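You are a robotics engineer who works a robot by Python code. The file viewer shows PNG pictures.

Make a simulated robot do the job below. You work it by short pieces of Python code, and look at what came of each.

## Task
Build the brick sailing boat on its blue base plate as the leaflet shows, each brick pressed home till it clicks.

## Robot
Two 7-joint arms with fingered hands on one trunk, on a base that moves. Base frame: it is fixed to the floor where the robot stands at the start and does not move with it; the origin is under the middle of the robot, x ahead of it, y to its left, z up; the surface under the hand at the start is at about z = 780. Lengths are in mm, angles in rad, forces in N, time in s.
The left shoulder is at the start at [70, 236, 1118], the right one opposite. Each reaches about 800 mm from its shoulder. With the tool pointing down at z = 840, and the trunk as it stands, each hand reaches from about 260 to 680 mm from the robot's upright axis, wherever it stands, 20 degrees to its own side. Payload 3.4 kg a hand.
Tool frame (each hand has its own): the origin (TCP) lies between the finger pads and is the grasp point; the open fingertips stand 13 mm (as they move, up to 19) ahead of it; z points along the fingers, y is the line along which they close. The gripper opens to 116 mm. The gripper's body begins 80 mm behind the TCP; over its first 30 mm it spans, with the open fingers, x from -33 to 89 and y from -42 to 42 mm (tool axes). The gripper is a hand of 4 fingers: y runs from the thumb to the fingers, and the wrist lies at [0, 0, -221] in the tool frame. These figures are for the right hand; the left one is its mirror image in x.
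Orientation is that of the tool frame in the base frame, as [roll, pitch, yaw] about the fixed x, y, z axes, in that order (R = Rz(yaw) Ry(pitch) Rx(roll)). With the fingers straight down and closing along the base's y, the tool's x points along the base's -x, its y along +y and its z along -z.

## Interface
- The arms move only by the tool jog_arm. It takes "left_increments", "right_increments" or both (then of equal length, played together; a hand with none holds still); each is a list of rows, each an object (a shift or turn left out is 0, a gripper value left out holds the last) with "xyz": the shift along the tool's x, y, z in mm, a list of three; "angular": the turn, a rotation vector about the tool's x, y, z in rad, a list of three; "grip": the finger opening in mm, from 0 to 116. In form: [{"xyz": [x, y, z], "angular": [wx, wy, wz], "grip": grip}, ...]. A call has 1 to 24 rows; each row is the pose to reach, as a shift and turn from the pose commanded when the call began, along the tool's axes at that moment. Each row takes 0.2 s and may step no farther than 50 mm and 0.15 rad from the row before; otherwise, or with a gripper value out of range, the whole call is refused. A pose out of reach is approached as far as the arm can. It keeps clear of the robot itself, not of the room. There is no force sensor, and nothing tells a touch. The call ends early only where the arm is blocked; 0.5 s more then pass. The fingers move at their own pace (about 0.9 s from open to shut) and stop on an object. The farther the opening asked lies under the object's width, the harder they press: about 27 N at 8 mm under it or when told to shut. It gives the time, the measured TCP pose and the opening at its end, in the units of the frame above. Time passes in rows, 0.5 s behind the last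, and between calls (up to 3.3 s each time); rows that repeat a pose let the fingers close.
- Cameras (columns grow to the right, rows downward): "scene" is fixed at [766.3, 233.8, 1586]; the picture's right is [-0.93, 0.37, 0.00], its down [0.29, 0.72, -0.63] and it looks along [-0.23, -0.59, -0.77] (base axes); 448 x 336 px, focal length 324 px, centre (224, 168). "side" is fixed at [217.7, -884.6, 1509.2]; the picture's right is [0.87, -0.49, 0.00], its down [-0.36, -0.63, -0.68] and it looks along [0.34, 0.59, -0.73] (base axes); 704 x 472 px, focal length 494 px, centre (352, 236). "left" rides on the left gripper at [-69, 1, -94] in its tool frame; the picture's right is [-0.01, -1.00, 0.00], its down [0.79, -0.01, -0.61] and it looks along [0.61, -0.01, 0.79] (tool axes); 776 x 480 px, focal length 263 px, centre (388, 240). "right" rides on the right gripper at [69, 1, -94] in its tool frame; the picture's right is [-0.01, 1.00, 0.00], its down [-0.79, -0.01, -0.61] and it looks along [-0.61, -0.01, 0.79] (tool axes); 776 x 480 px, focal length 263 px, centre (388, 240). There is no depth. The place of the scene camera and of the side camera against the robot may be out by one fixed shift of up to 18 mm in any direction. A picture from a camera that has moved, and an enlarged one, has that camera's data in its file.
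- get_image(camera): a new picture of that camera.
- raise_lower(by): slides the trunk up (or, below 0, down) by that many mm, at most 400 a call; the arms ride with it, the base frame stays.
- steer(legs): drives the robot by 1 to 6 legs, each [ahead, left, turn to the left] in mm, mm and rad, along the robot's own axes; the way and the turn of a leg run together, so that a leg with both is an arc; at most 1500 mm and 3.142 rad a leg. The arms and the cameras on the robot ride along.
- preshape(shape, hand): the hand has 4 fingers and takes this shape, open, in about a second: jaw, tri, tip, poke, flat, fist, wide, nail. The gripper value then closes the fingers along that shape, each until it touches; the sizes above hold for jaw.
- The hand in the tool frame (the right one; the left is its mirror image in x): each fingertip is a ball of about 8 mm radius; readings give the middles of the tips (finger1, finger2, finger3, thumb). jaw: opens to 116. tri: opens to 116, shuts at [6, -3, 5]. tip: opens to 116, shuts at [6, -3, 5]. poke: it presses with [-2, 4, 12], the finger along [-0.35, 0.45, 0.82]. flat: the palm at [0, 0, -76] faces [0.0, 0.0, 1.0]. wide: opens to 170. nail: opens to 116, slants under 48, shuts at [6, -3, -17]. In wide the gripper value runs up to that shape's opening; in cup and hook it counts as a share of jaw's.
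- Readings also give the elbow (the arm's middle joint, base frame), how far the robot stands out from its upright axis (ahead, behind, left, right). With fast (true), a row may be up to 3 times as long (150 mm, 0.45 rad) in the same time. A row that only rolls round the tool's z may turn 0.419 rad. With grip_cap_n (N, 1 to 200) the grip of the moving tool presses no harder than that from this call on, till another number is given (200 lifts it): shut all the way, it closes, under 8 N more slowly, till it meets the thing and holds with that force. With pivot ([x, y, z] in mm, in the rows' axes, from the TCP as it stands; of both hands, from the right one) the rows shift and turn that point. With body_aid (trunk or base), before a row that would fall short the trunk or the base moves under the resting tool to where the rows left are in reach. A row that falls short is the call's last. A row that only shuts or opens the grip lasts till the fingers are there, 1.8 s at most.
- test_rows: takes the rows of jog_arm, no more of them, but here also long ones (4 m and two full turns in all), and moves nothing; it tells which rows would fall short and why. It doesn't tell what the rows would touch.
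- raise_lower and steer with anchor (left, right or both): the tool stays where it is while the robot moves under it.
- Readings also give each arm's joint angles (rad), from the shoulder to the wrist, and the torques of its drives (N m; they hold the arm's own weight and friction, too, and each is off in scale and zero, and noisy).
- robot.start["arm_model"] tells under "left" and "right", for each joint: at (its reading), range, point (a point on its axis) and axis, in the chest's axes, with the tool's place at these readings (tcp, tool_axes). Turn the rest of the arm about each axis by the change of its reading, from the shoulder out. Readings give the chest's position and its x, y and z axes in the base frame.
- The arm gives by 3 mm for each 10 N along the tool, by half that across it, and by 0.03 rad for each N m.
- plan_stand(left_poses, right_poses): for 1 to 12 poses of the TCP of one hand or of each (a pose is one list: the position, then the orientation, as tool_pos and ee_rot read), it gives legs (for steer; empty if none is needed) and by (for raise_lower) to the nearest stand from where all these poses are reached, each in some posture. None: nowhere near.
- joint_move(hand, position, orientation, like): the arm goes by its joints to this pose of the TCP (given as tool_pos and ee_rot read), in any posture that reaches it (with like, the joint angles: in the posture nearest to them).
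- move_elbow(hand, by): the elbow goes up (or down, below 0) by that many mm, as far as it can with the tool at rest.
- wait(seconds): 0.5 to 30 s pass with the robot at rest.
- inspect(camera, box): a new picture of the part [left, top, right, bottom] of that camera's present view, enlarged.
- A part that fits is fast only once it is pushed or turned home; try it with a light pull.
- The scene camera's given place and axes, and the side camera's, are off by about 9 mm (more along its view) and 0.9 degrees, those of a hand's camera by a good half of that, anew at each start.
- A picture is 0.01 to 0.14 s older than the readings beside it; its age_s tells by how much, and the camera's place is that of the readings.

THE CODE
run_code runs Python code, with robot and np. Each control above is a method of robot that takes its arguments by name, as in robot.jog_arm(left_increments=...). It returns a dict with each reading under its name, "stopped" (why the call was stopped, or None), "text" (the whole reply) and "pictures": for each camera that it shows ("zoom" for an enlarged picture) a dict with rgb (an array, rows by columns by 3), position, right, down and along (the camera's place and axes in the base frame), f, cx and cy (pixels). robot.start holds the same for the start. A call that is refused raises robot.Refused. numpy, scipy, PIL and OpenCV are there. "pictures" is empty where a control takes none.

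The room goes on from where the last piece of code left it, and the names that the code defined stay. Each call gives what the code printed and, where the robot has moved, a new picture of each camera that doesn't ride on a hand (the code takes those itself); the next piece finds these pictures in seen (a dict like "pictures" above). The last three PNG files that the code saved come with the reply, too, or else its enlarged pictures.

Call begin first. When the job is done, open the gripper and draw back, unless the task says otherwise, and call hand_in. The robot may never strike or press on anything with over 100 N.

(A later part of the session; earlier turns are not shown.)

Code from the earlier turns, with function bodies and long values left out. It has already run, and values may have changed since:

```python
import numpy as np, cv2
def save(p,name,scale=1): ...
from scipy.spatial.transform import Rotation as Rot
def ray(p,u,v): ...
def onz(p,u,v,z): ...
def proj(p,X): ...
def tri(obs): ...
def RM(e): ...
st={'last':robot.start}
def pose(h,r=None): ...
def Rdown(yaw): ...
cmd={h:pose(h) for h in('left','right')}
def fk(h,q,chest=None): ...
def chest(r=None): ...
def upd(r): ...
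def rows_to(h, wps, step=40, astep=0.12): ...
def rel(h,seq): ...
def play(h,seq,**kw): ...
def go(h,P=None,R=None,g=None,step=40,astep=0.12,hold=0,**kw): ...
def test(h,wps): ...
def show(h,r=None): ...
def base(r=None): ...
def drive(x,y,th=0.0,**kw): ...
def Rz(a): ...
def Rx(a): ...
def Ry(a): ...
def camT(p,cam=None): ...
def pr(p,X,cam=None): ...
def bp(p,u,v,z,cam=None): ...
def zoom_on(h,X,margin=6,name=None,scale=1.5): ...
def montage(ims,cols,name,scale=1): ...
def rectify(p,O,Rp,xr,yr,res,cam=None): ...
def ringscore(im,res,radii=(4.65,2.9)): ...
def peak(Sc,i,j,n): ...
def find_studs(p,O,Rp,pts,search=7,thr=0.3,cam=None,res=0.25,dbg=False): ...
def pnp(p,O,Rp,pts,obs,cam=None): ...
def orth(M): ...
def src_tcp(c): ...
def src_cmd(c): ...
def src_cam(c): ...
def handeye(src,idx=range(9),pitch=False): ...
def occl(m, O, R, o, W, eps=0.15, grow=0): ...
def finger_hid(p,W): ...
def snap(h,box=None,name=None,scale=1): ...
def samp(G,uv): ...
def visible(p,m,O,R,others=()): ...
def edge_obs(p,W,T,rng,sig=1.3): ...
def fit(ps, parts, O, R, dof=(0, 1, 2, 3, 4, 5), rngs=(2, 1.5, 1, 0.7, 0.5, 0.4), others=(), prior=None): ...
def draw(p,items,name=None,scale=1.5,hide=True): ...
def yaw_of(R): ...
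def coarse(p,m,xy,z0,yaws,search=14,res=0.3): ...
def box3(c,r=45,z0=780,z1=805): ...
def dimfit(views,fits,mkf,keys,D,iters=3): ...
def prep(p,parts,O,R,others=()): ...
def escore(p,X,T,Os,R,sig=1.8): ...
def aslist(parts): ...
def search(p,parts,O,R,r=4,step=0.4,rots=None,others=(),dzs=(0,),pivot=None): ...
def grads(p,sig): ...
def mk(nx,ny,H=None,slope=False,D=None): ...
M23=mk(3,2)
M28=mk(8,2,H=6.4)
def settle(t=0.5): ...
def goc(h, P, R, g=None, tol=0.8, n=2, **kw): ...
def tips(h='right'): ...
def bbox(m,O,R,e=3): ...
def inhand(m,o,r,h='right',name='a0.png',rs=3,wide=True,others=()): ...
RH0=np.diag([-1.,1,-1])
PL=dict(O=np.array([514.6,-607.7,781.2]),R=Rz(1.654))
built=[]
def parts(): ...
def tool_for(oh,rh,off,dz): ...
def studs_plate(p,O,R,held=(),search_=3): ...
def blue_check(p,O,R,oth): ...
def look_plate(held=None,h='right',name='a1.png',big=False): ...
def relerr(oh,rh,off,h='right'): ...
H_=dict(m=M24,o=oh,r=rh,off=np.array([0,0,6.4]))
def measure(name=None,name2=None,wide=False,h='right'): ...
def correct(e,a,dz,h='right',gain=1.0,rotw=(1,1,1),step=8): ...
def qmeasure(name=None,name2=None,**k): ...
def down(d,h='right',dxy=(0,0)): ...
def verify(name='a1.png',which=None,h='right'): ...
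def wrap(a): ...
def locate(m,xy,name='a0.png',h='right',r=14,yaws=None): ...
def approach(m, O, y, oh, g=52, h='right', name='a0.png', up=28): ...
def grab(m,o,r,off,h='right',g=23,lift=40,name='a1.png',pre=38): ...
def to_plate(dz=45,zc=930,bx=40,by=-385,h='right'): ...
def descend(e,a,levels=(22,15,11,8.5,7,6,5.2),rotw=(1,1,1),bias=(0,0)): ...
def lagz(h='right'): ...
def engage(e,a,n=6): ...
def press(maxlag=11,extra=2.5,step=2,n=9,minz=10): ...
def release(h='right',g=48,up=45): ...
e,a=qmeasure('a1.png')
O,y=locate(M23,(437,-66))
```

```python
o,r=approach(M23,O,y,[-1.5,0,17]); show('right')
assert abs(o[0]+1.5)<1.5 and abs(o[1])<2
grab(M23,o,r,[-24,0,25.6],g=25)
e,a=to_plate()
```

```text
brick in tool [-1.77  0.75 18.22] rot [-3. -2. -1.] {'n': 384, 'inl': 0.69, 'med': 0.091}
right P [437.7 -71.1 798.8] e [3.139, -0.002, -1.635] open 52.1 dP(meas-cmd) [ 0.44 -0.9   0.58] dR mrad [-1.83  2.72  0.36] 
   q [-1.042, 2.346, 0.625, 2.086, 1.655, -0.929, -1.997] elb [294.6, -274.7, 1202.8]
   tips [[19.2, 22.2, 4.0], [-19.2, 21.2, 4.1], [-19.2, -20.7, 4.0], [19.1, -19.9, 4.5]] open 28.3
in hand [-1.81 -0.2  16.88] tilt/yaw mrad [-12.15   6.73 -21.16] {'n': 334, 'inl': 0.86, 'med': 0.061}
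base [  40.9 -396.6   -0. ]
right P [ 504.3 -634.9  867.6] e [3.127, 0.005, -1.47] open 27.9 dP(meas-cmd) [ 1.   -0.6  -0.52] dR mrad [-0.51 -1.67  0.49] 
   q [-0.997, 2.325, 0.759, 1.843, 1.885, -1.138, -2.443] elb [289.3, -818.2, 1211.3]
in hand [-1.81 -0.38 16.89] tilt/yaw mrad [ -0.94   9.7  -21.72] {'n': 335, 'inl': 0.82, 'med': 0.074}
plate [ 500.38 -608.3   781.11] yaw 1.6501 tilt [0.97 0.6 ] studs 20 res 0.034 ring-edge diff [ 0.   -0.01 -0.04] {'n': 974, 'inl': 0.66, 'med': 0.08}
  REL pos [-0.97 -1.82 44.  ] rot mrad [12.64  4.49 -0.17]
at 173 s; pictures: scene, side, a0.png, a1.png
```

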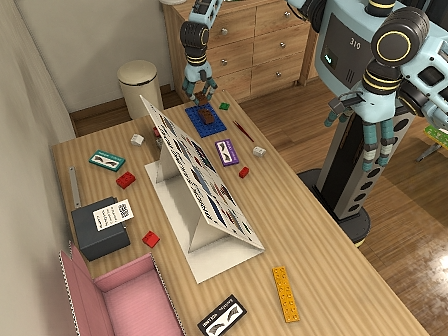

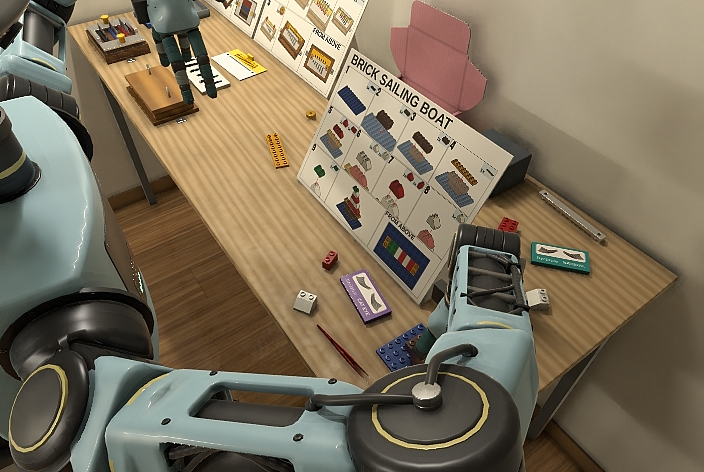

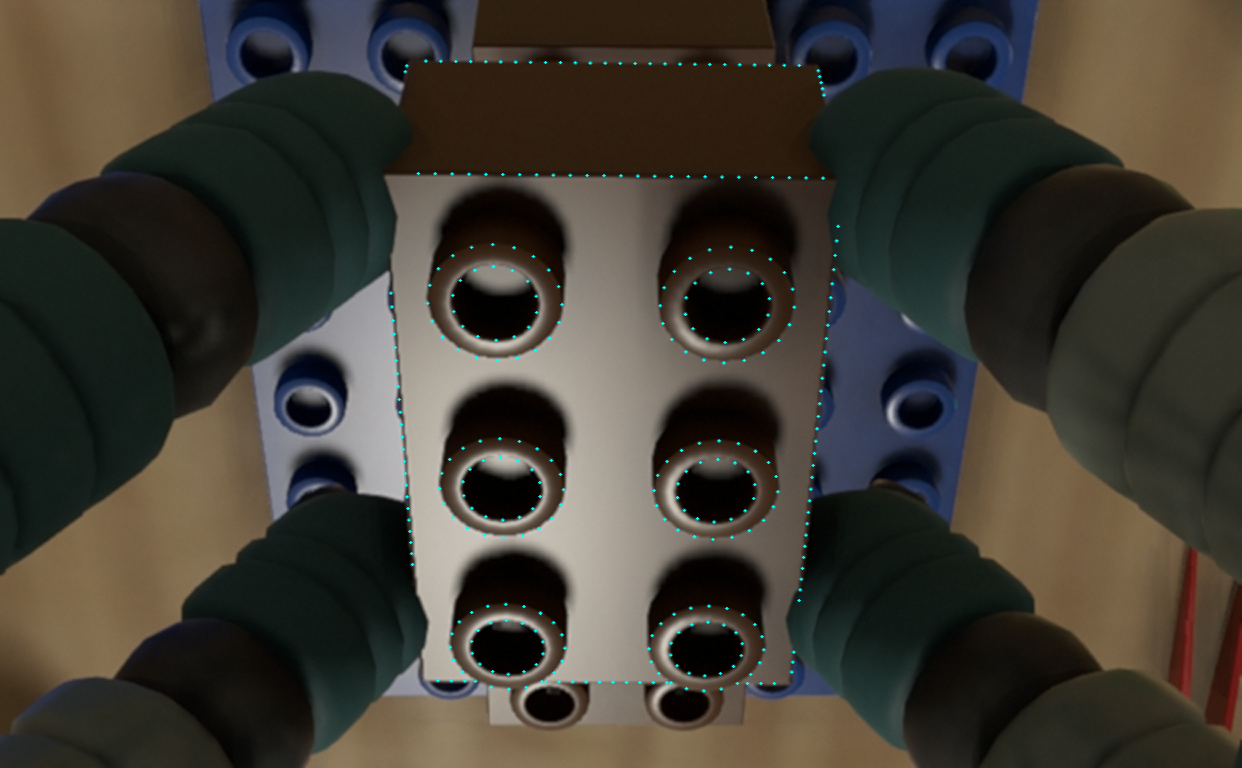

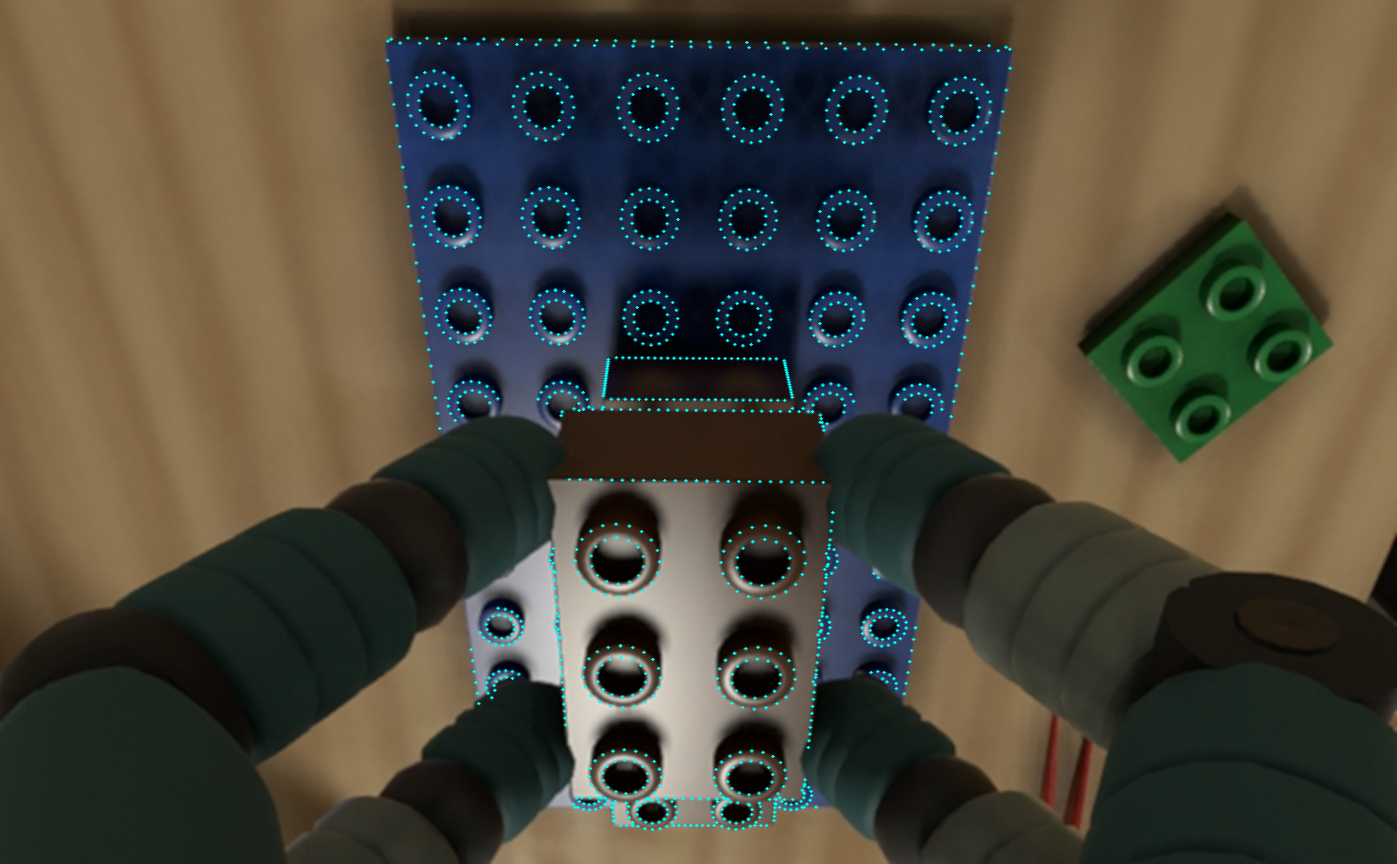

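```python
e,a=descend(e,a,levels=(28,22,14),bias=(-2.5,0))
def descend2(e,a,levels=(11,9,7.5,6.2,5.2),bias=(0,0),rotw=(1,1,1)):
    b=np.array([bias[0],bias[1],0])
    for dz in levels:
        correct(e-b,a*(abs(a)>0.006)*0.6,min(dz,e[2]),gain=0.7,rotw=rotw); e,a=qmeasure()
    return e,a
e,a=descend2(e,a,bias=(-0.2,0))
e,a=engage(e,a); e,a=qmeasure('a1.png')
```

```text
rel [-4.22  1.32 28.61] rot [12.  8. -0.] | hand [-1.82 -0.22 16.92] [  6.   9. -21.] | lag z 0.4 | plate [ 500.49 -606.9   781.41] | tq [10.29, 2.56, 5.8, -2.38]
rel [-1.94 -0.67 22.44] rot [-2. -4.  0.] | hand [-1.82 -0.22 16.92] [  5.   9. -21.] | lag z 1.4 | plate [ 499.5  -606.97  782.  ] | tq [10.15, 3.38, 6.15, -2.28]
rel [-2.79 -0.33 14.37] rot [-3. -3.  1.] | hand [-1.79 -0.24 16.89] [  5.  10. -20.] | lag z 0.3 | plate [ 500.61 -607.22  780.51] | tq [10.75, 3.3, 6.07, -2.35]
rel [-0.67 -0.03 10.97] rot [-2. -1.  1.] | hand [-1.72 -0.22 16.88] [  6.  12. -20.] | lag z 1.2 | plate [ 498.27 -607.1   781.5 ] | tq [10.33, 2.74, 6.03, -2.2]
rel [-0.13  0.15  9.05] rot [-8. -7.  4.] | hand [-1.79 -0.2  16.75] [ -0.   6. -17.] | lag z 0.6 | plate [ 500.39 -607.55  780.96] | tq [9.97, 3.16, 6.01, -2.58]
rel [0.15 0.08 7.5 ] rot [-9. -6.  3.] | hand [-1.76 -0.23 16.72] [ -1.   7. -17.] | lag z 0.6 | plate [ 499.02 -608.47  781.03] | tq [10.26, 3.08, 6.05, -2.35]
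rel [-0.33  0.69  5.87] rot [-6. -0.  3.] | hand [-1.77 -0.27 16.68] [ -3.   5. -18.] | lag z 1.7 | plate [ 500.6  -608.42  782.46] | tq [10.64, 2.89, 5.97, -2.41]
rel [-0.06 -0.22  4.28] rot [-2.  0.  4.] | hand [-1.8  -0.2  16.73] [  0.   5. -17.] | lag z 0.5 | plate [ 501.4  -606.94  782.09] | tq [10.61, 2.48, 5.87, -2.27]
rel [-0.21  0.04  4.03] rot [-4. -0.  4.] | hand [-1.79 -0.2  16.72] [ -0.   5. -17.] | lag z 1.2 | plate [ 501.38 -606.97  782.05] | tq [10.18, 2.28, 5.7, -2.2]
rel [-0.2  0.1  3.5] rot [-5. -3.  2.] | hand [-1.84 -0.25 16.59] [ -1.   3. -18.] | lag z 0.5 | plate [ 499.55 -607.25  781.06] | tq [9.06, 2.23, 4.96, -1.8]
rel [-0.2   0.07  3.47] rot [-4. -3.  2.] | hand [-1.84 -0.25 16.59] [ -1.   3. -19.] | lag z 0.5 | plate [ 499.55 -607.24  781.09] | tq [9.06, 2.23, 4.96, -1.8]
at 181 s; pictures: scene, side, a1.png
```

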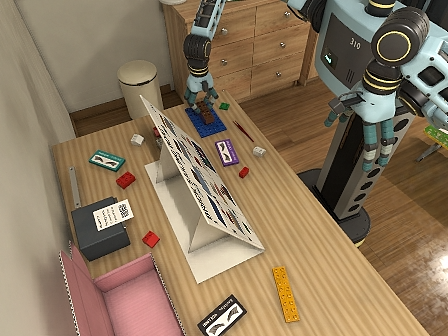

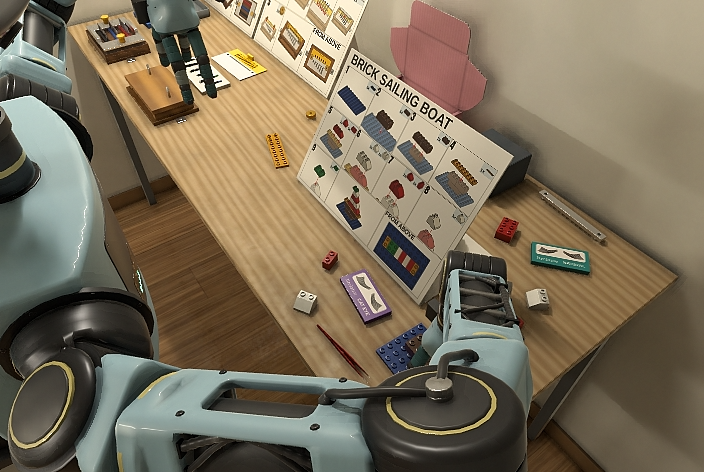

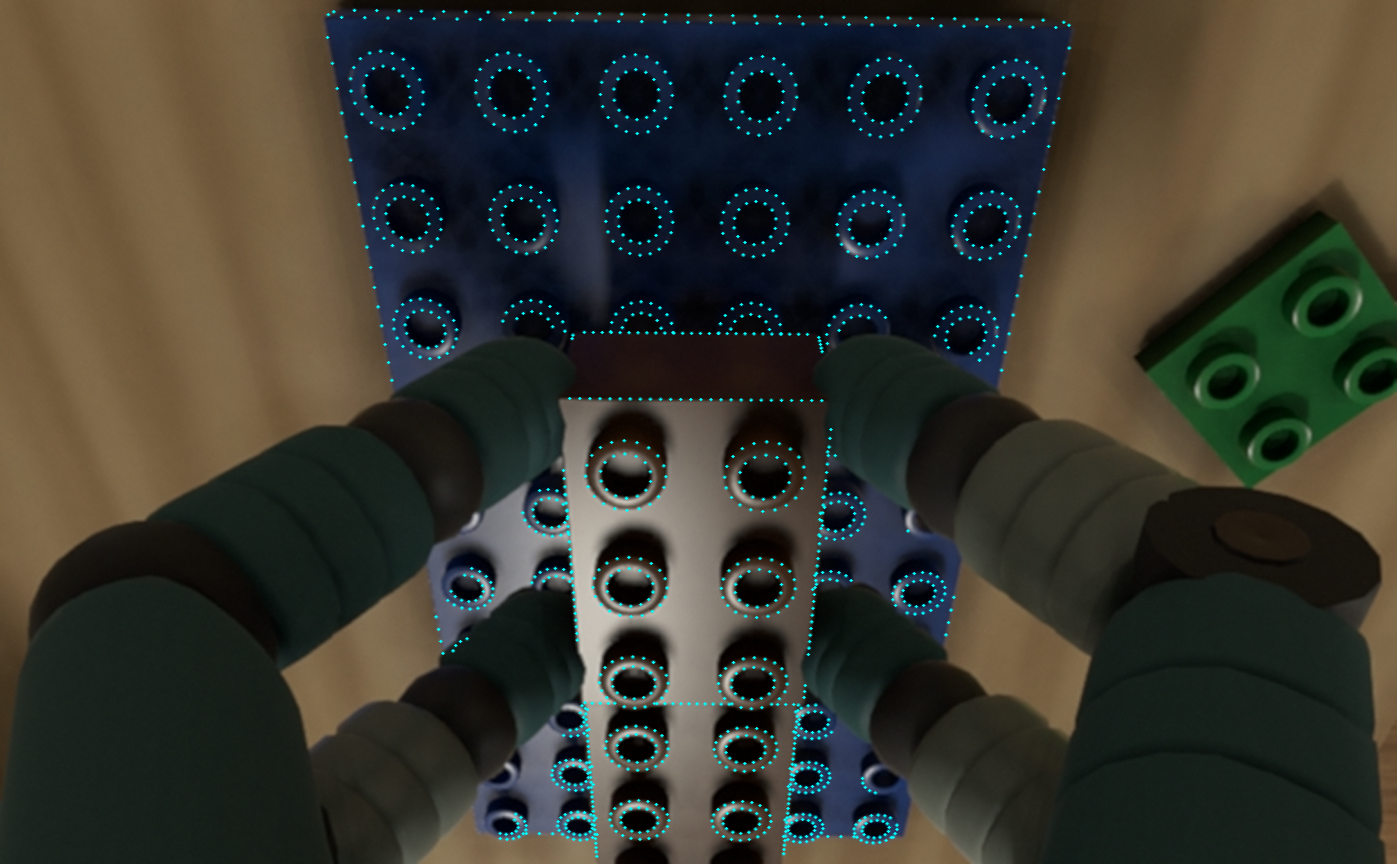

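```python
e,a=press()
if e[2]<0.35 and abs(a).max()<0.02: release()
```

```text
rel [-0.2   0.06  3.32] rot [-4. -1.  2.] | hand [-1.73 -0.21 16.46] [ -0.   4. -17.] | lag z 1.9 | plate [ 500.07 -607.04  780.74] | tq [8.59, 3.29, 5.37, -2.08]
rel [-0.2   0.03  2.95] rot [  0. -10.   2.] | hand [-1.92 -0.13 16.26] [  3.  -4. -18.] | lag z 4.7 | plate [ 500.38 -605.19  782.13] | tq [7.42, 3.01, 4.07, -2.48]
rel [-0.2   0.01  1.59] rot [ -1. -20.   2.] | hand [-2.11 -0.19 16.11] [  2. -12. -18.] | lag z 4.4 | plate [ 500.36 -606.01  781.32] | tq [6.97, 2.01, 2.88, -2.42]
rel [-0.1   0.01  0.35] rot [  5. -24.   2.] | hand [-2.13 -0.17 15.92] [  8. -16. -18.] | lag z 5.1 | plate [ 500.53 -605.71  781.44] | tq [6.5, 3.05, 3.14, -2.44]
rel [-0.13 -0.03  0.32] rot [  2. -25.   2.] | hand [-2.18 -0.17 15.65] [  7. -18. -17.] | lag z 7.3 | plate [ 500.46 -605.54  781.51] | tq [4.94, 2.99, 1.67, -2.22]
at 184 s; pictures: scene, side, 350_zoom.png, 352_zoom.png, 353_zoom.png
```

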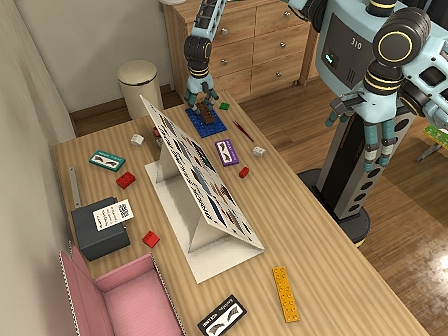

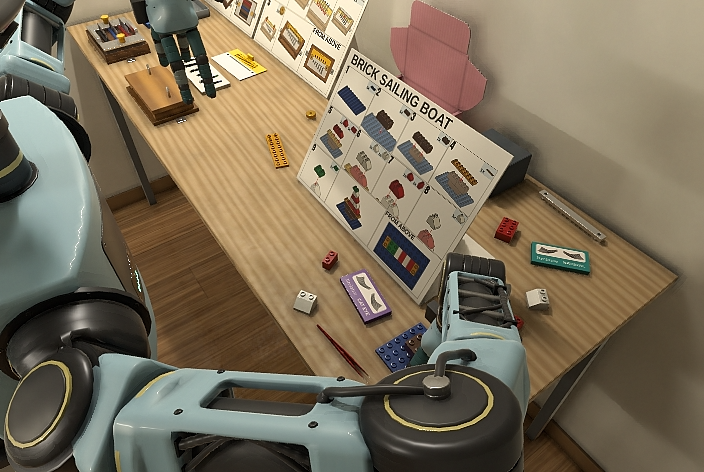

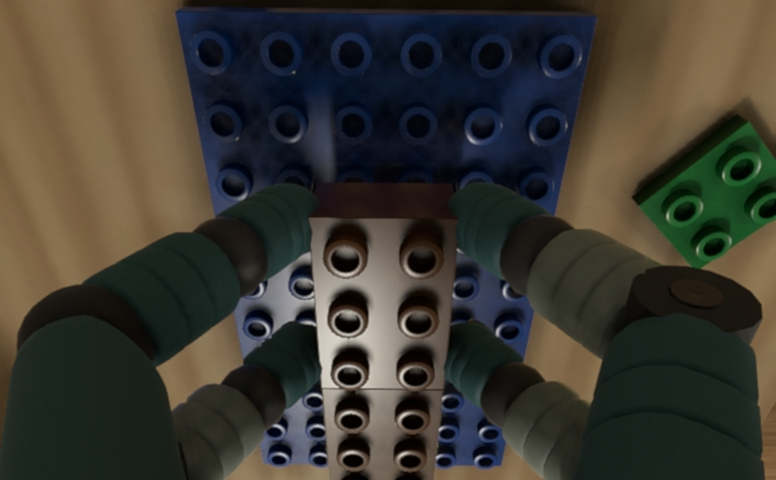

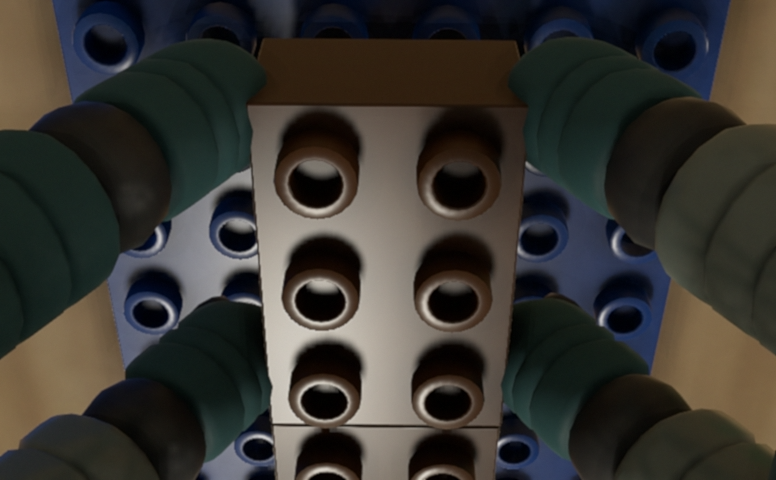

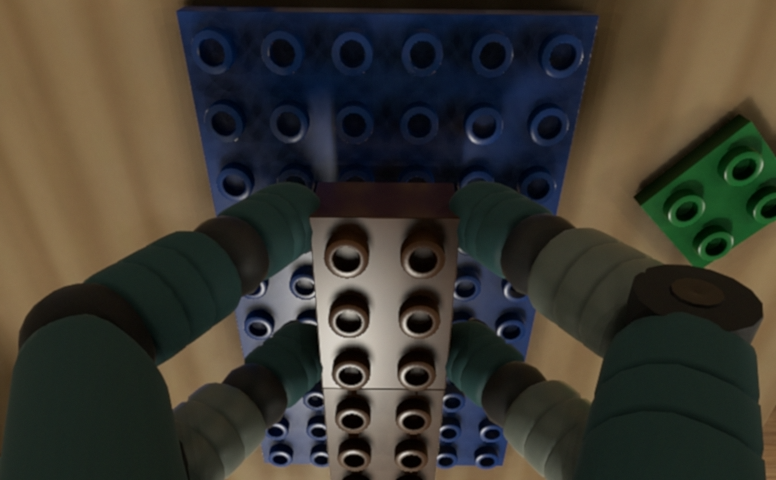

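```python
def tip(ay=0,ax=0,dz=0,h='right'):
    Ob=cmd[h][0]+cmd[h][1]@H_['o']; R2=Rot.from_rotvec(PL['R']@np.array([ax,ay,0])).as_matrix()@cmd[h][1]
    return go(h,Ob-R2@H_['o']-[0,0,dz],R2,astep=0.01,step=1.5,hold=1)
for i in range(3):
    tip(ay=0.015,dz=0.7); e,a=qmeasure()
    if abs(a[1])<0.006: break
```

```text
rel [-0.16  0.02  0.27] rot [ 2. -9.  2.] | hand [-2.11 -0.17 15.4 ] [  6. -16. -16.] | lag z 8.1 | plate [ 500.57 -607.07  781.84] | tq [3.88, 2.12, 0.97, -1.93]
rel [-0.16 -0.04  0.15] rot [-0. -0.  1.] | hand [-2.08 -0.18 15.16] [  5. -18. -17.] | lag z 8.4 | plate [ 500.51 -607.1   781.85] | tq [3.39, 3.04, 0.96, -1.06]
at 186 s; pictures: scene, side, 357_zoom.png, 359_zoom.png, 360_zoom.png
```

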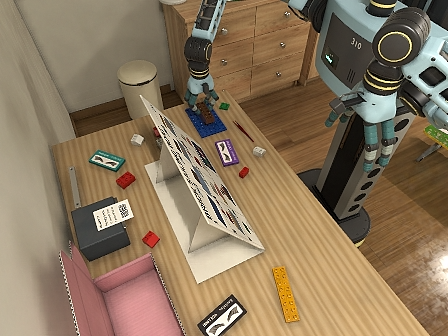

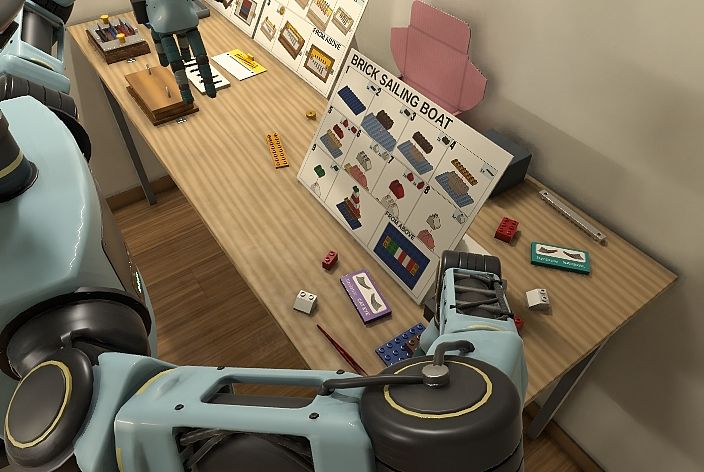

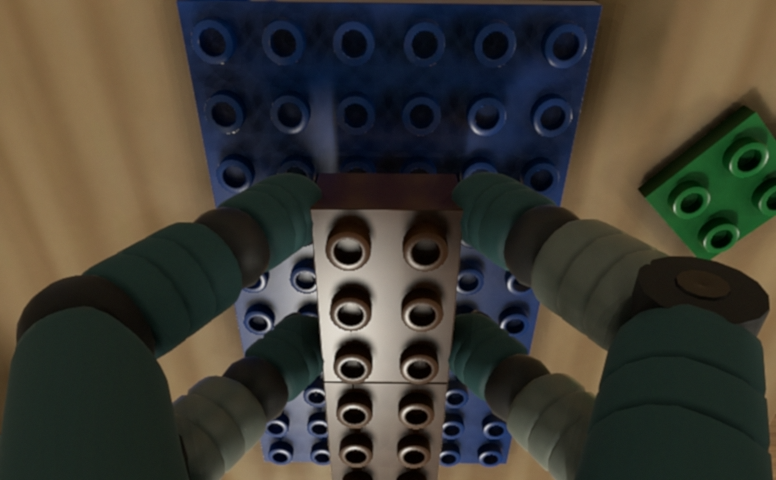

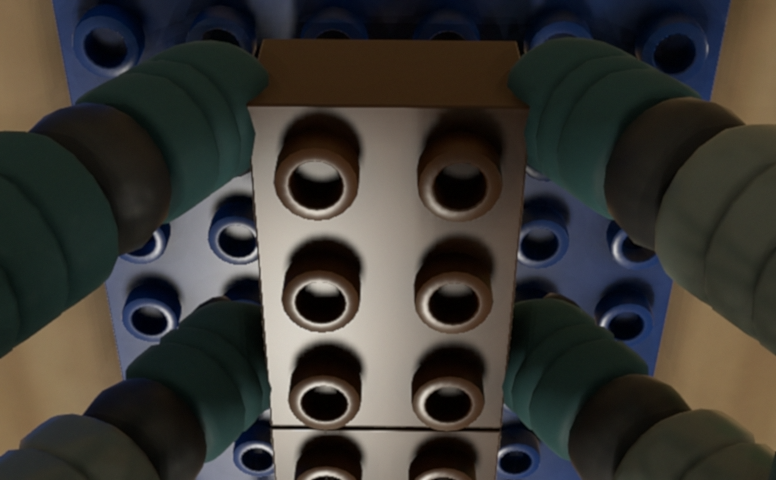

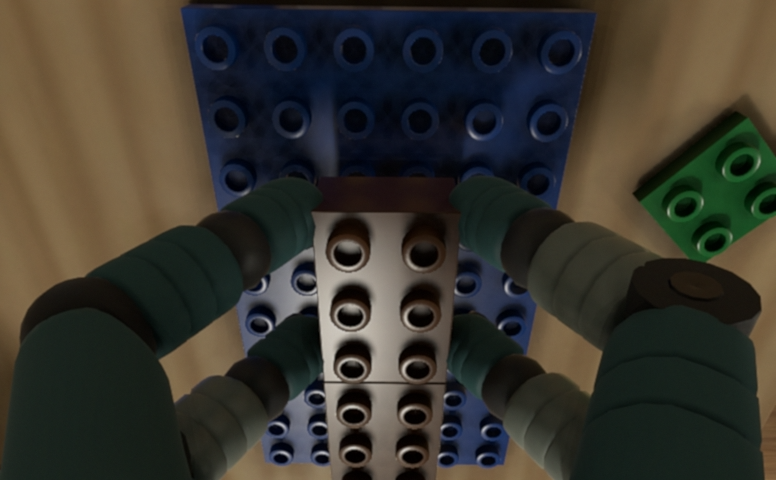

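```python
tip(ay=0.008,dz=1); e,a=qmeasure()
tip(ay=-0.015,dz=-2)
release(); verify(which=[1,2])
go('right',[470,-600,920],Rdown(-np.pi+0.3),g=70)
drive(90,230)
goc('right',[505,42,870],Rdown(-np.pi)); show('right')
O,y=locate(M28,(524,42),r=14)
p=snap('right',name='a2.png',scale=1.3)
```

```text
rel [-0.15 -0.01  0.14] rot [1. 0. 2.] | hand [-2.1  -0.15 15.09] [  5. -22. -17.] | lag z 9.3 | plate [ 500.61 -607.1   781.85] | tq [2.84, 3.07, 0.32, -0.77]
rel [-0.19  0.02  0.26] rot [-1.  1.  1.] | hand [-2.04 -0.21 15.91] [ -2. -13. -16.] | lag z 1.7 | plate [ 499.82 -608.03  780.88] | tq [9.36, 2.65, 4.64, -2.02]
   tips [[18.4, 31.8, 4.4], [-19.6, 32.9, 5.0], [-19.1, -32.4, 4.9], [19.6, -32.3, 4.3]] open 48.4
plate [ 499.79 -607.21  780.16] yaw 1.6535 tilt [1.92 0.35] studs 29 res 0.035 ring-edge diff [-0.05  0.01 -0.01] {'n': 1535, 'inl': 0.56, 'med': 0.094}
part 2 off [-0.25  0.12  0.26] rot [3. 4. 0.] {'n': 396, 'inl': 0.81, 'med': 0.076}
plate [ 499.77 -607.23  780.18] yaw 1.6538 tilt [2.99 0.63] studs 29 res 0.036 ring-edge diff [-0.06  0.03  0.01] {'n': 1536, 'inl': 0.56, 'med': 0.093}
part 1 off [ 1.04  0.08 -0.96] rot [ 4. -6.  0.] {'n': 330, 'inl': 0.78, 'med': 0.077}
part 2 off [-0.23  0.14  0.23] rot [2. 4. 0.] {'n': 396, 'inl': 0.81, 'med': 0.075}
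base [ 79.9  247.4    0.02]
right P [503.4  42.8 871.4] e [3.14, 0.002, -3.139] open 69.5 dP(meas-cmd) [-0.76  0.76 -0.4 ] dR mrad [ 1.6  -2.    2.59] 
   q [-0.822, 2.375, 0.611, 2.054, 1.906, -1.019, -0.613] elb [328.9, -161.5, 1246.3]
found [520.12  41.4  781.76] yaw 1.364 ring 0.63 [0.704] {'n': 861, 'inl': 0.7, 'med': 0.087}
at 200 s; pictures: scene, side, a1.png, a0.png, a2.png
```

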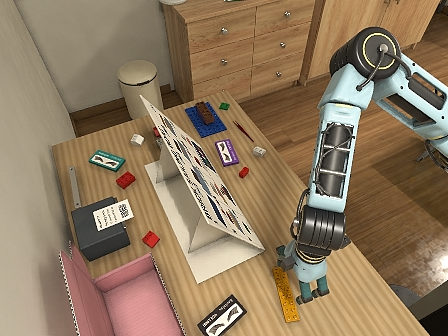

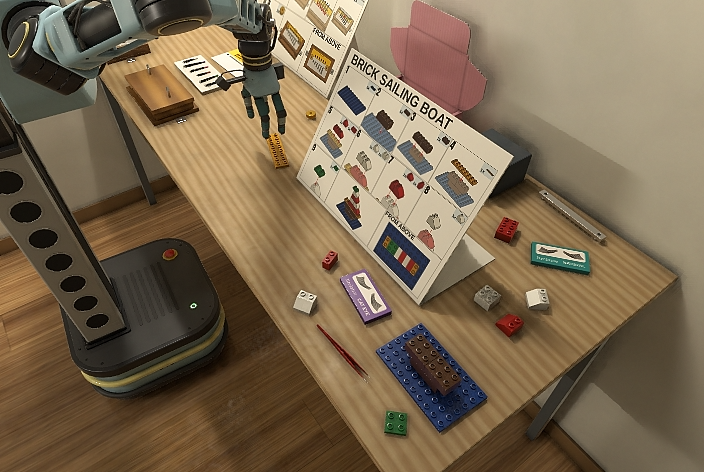

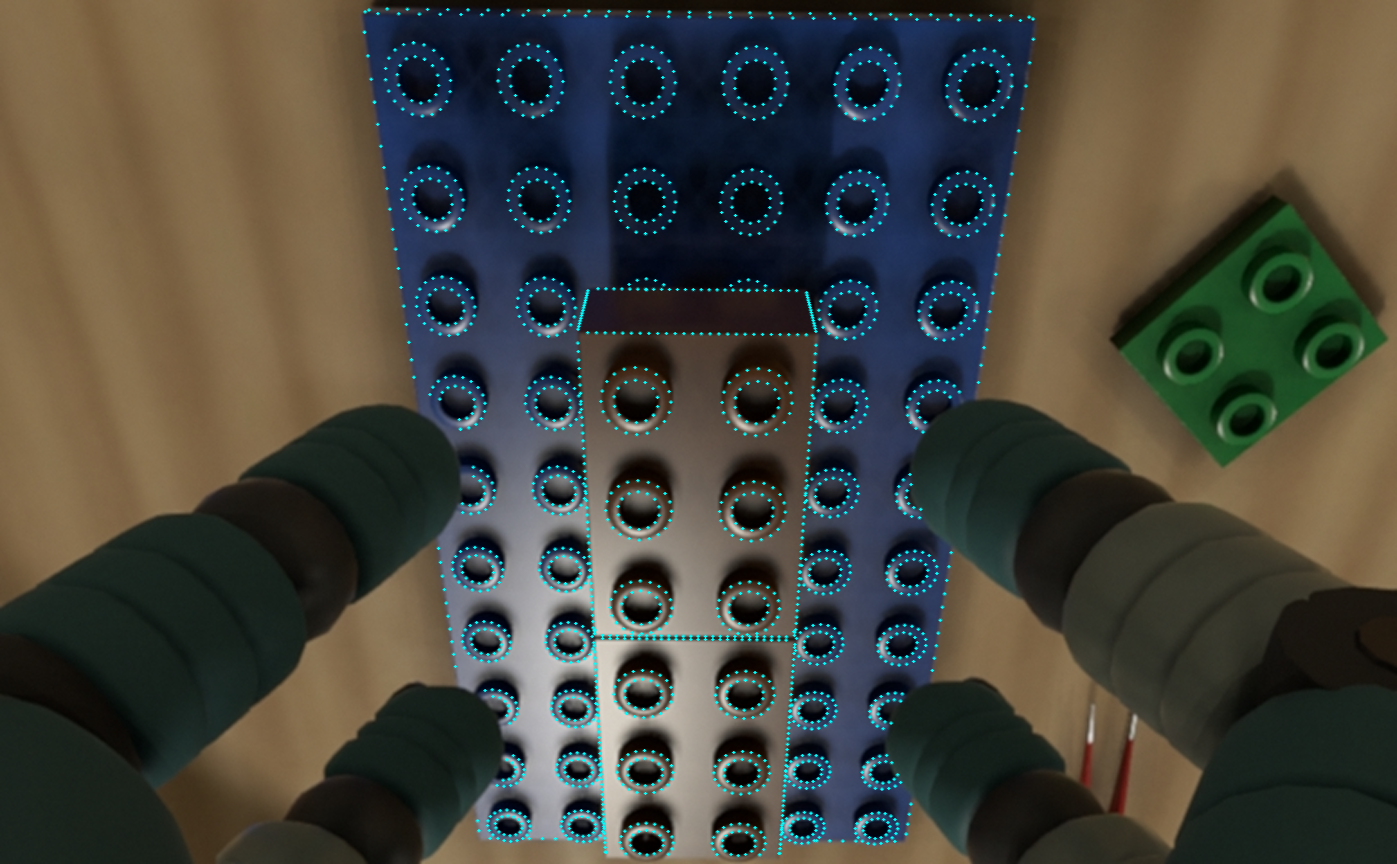

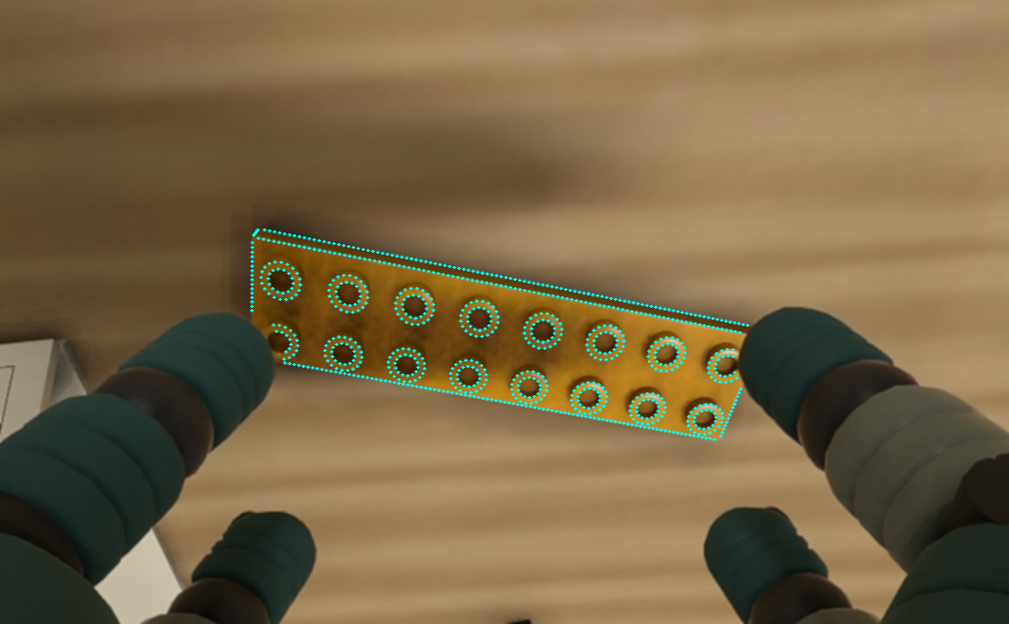

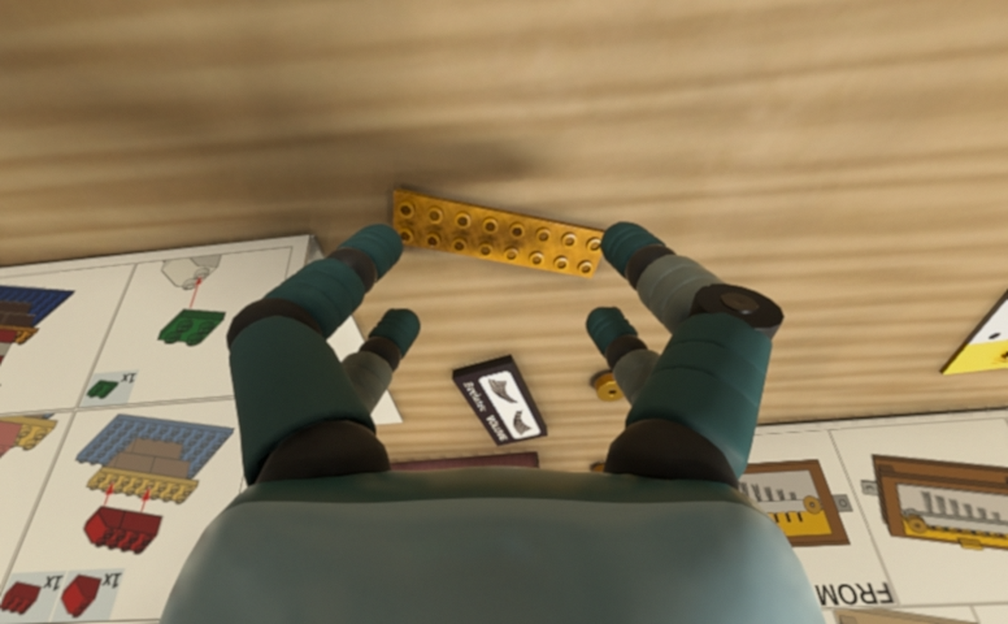

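```python
o,r=approach(M28,O,y,[0,0,12.5],g=46); show('right'); tips(); print(st['last']['right_joint torques'])
```

```text
brick in tool [-0.96 -1.22 12.4 ] rot [ 2. -1.  1.] {'n': 831, 'inl': 0.52, 'med': 0.106}
right P [520.1  40.5 794.4] e [-3.14, -0.001, -1.78] open 46.0 dP(meas-cmd) [-0.72 -0.48 -0.9 ] dR mrad [-1.31 -1.35 -5.08] 
   q [-1.112, 2.403, 0.675, 1.929, 1.724, -0.932, -1.923] elb [361.0, -154.6, 1194.6]
   tips [[19.0, 30.6, 3.6], [-18.9, 31.0, 3.6], [-19.0, -30.0, 4.9], [18.6, -31.2, 4.9]] open 46.0
[10.7, 1.86, 5.31, -1.79, -0.16, 0.11, 0.06]
at 206 s; pictures: scene, side, a0.png
```

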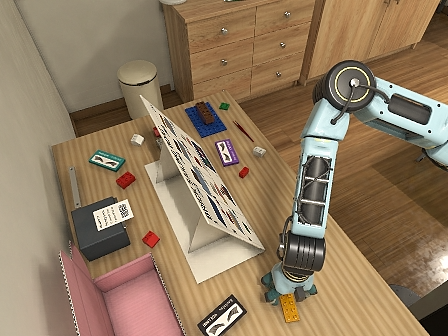

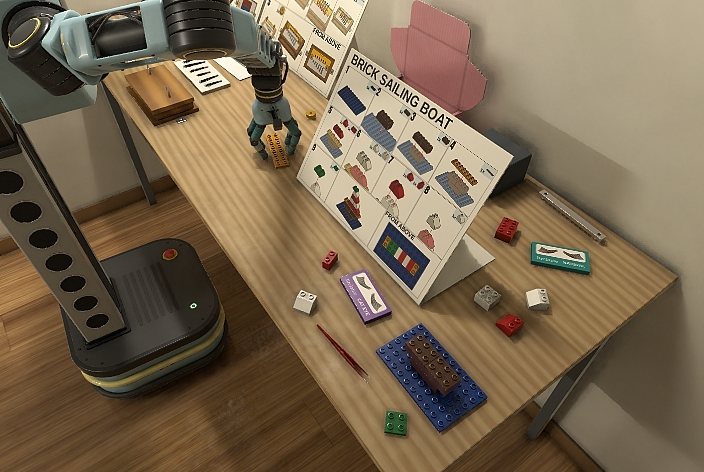

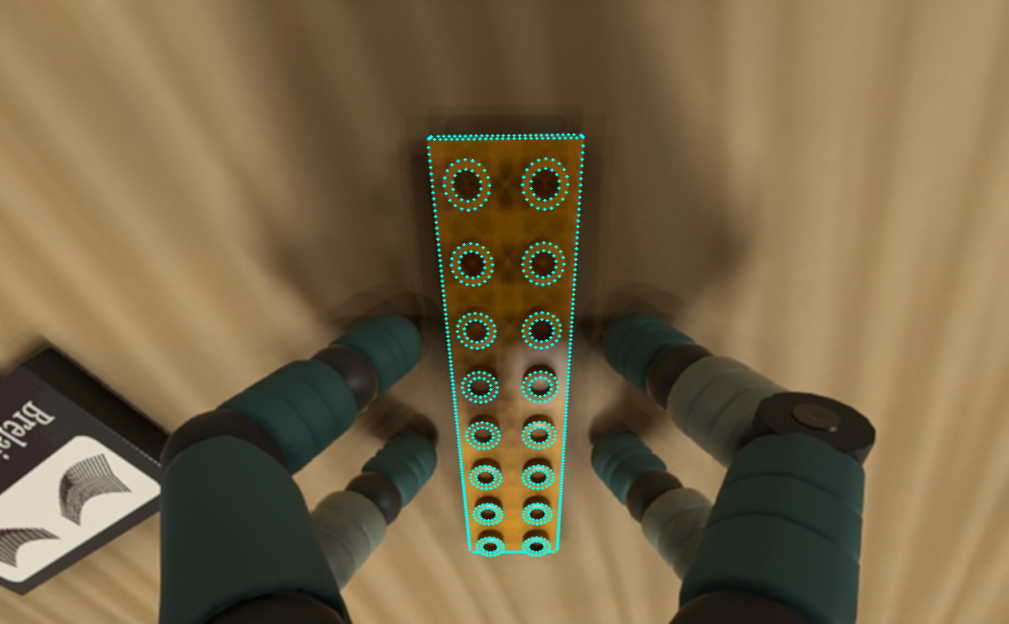

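```python
go('right',cmd['right'][0]+cmd['right'][1]@np.array([-0.5,-1,1.5]),hold=1); show('right'); tips()
go('right',g=36); go('right',g=25,hold=2); tips(); show('right')
go('right',cmd['right'][0]+[0,0,16],step=4,hold=1); tips()
o,r,_=inhand(M28,np.array([-0.5,0,11.]),RH0,name='a1.png')
H_.update(m=M28,o=o,r=r,off=np.array([0,0,44.8]))
q=snap('side',[225,95,335,185],'a2.png',1.3)
```

```text
right P [521.3  40.3 793.1] e [-3.14, -0.001, -1.78] open 46.0 dP(meas-cmd) [-0.61 -0.96 -0.7 ] dR mrad [-1.31 -1.35 -5.08] 
   q [-1.115, 2.405, 0.677, 1.92, 1.728, -0.932, -1.929] elb [363.3, -153.0, 1192.1]
   tips [[19.0, 30.6, 3.6], [-18.9, 31.0, 3.6], [-19.0, -30.0, 4.9], [18.6, -31.2, 4.9]] open 46.0
   tips [[18.8, 21.1, 4.6], [-19.1, 19.6, 4.3], [-18.9, -21.2, 4.8], [19.6, -20.7, 4.1]] open 28.4
right P [520.7  41.2 793.3] e [-3.141, -0.002, -1.773] open 28.4 dP(meas-cmd) [-1.21 -0.06 -0.5 ] dR mrad [-2.08 -0.18  1.92] 
   q [-1.117, 2.407, 0.679, 1.918, 1.731, -0.934, -1.939] elb [363.3, -153.0, 1192.1]
   tips [[18.7, 19.5, 4.1], [-18.8, 19.9, 4.6], [-19.2, -20.3, 5.4], [18.4, -20.8, 4.9]] open 24.0
in hand [ 1.37  1.14 10.06] tilt/yaw mrad [ 86.76 -38.55 -13.68] {'n': 782, 'inl': 0.26, 'med': 0.11}
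at 210 s; pictures: scene, side, a1.png, a2.png
```

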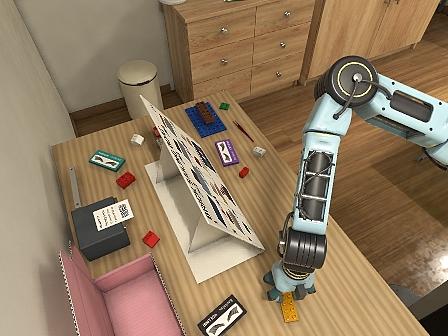

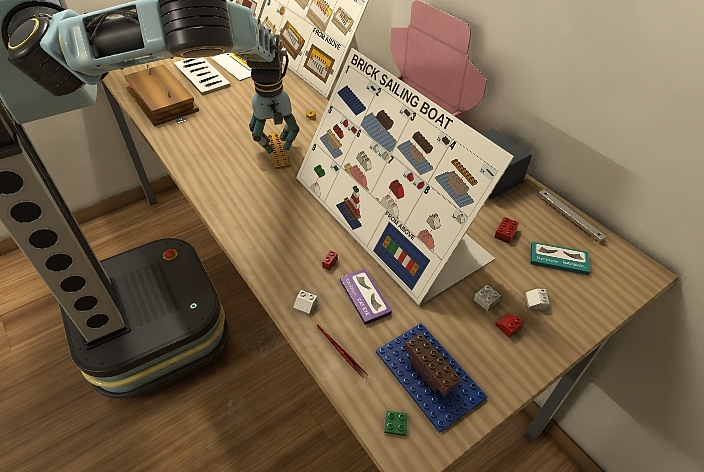

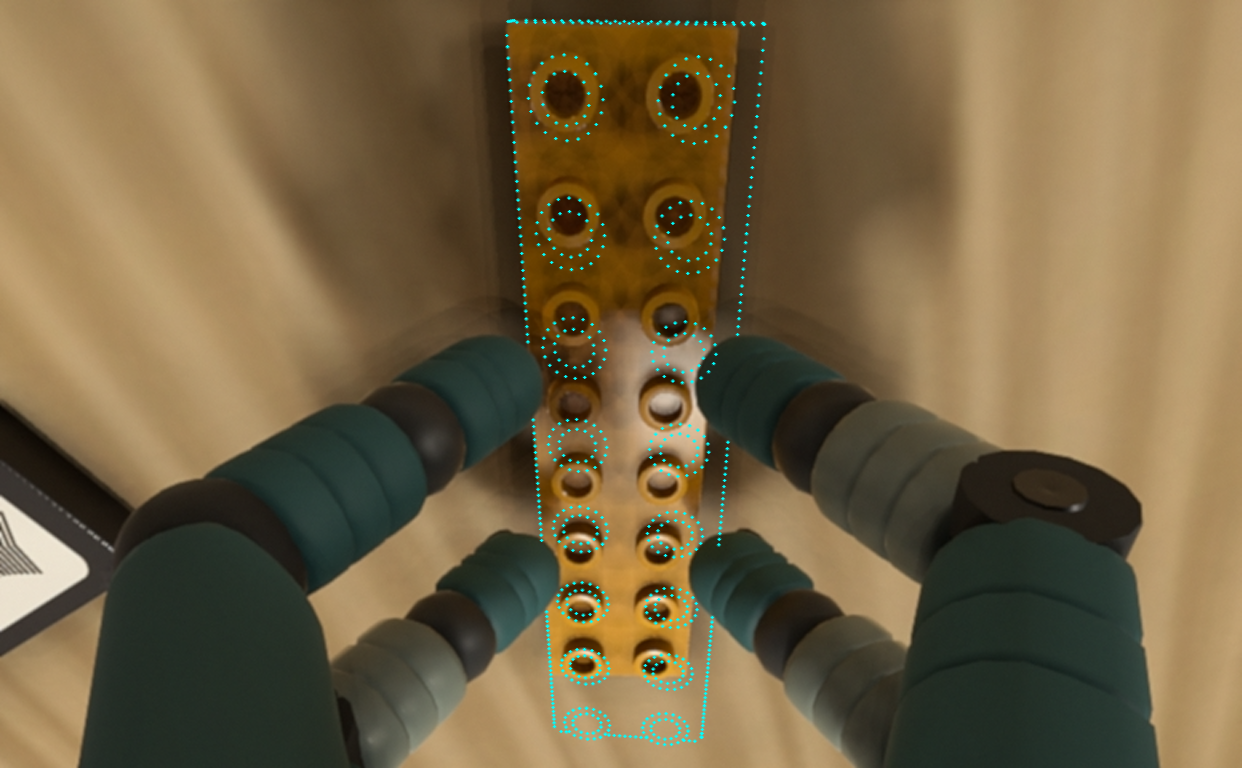

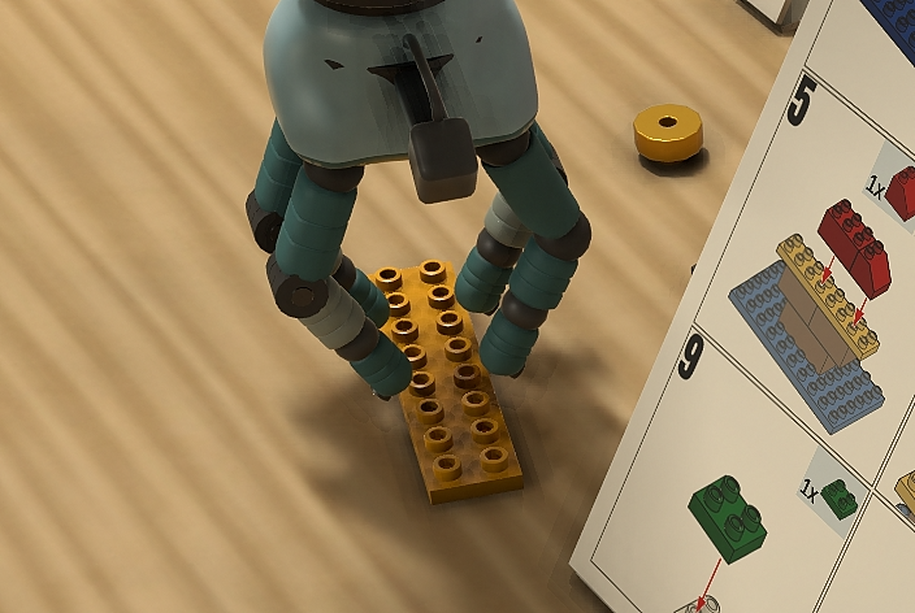

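```python
go('right',g=44)
P,Rm=pose('right'); p=zoom_on('right',bbox(M28,O,Rz(y),6),margin=3)
O,R,s=search(p,M28,O,Rz(y),r=4); O,R,info=fit(p,M28,O,R,dof=(0,1,2,5),rngs=(.8,.6,.4)); y=yaw_of(R); print(O,y,info,Rm.T@(O-P))
go('right',cmd['right'][0]+(O+[0,0,14]-P),step=6,hold=1)
def table_rel(m,O,y):
    P,Rm=pose('right'); p=zoom_on('right',bbox(m,O,Rz(y),6),margin=3)
    O,R,s=search(p,m,O,Rz(y),r=2); O,R,info=fit(p,m,O,R,dof=(0,1,2,5),rngs=(.8,.6,.4))
    print('in tool',Rm.T@(O-P),'cmd z %.1f lag %.1f'%(cmd['right'][0][2],lagz()),'tq',st['last']['right_joint torques'][:4],'tipz',[t[2] for t in st['last']['right_fingertips']]); return Rm.T@(O-P)
o=table_rel(M28,O,y); l0=lagz()
for i in range(6):
    go('right',cmd['right'][0]-[0,0,1.2],hold=1); o=table_rel(M28,O,y)
    if lagz()-l0>2.2: break
q=snap('side',[235,115,315,175],'a2.png',1.3)
```

```text
[522.27  40.28 781.8 ] 1.3487310064621758 {'n': 834, 'inl': 0.65, 'med': 0.09} [ 0.15 -1.11 26.7 ]
in tool [ 0.3  -0.3  14.05] cmd z 797.1 lag -1.5 tq [9.94, 2.73, 5.35, -2.21] tipz [3.8, 3.6, 5.4, 4.3]
in tool [ 0.92 -0.43 13.5 ] cmd z 795.9 lag -1.1 tq [9.92, 2.68, 5.69, -2.37] tipz [3.8, 3.6, 5.4, 4.3]
in tool [ 0.71 -0.7  13.01] cmd z 794.7 lag -0.4 tq [10.04, 1.79, 5.46, -1.96] tipz [3.8, 3.6, 5.4, 4.3]
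in tool [ 0.46 -0.17 12.23] cmd z 793.5 lag 0.3 tq [9.45, 2.64, 4.81, -2.21] tipz [3.8, 3.6, 5.4, 4.3]
in tool [ 0.42  0.17 12.03] cmd z 792.3 lag 1.3 tq [8.06, 2.64, 4.11, -2.15] tipz [3.8, 3.6, 5.4, 4.3]
at 214 s; pictures: scene, side, a2.png
```

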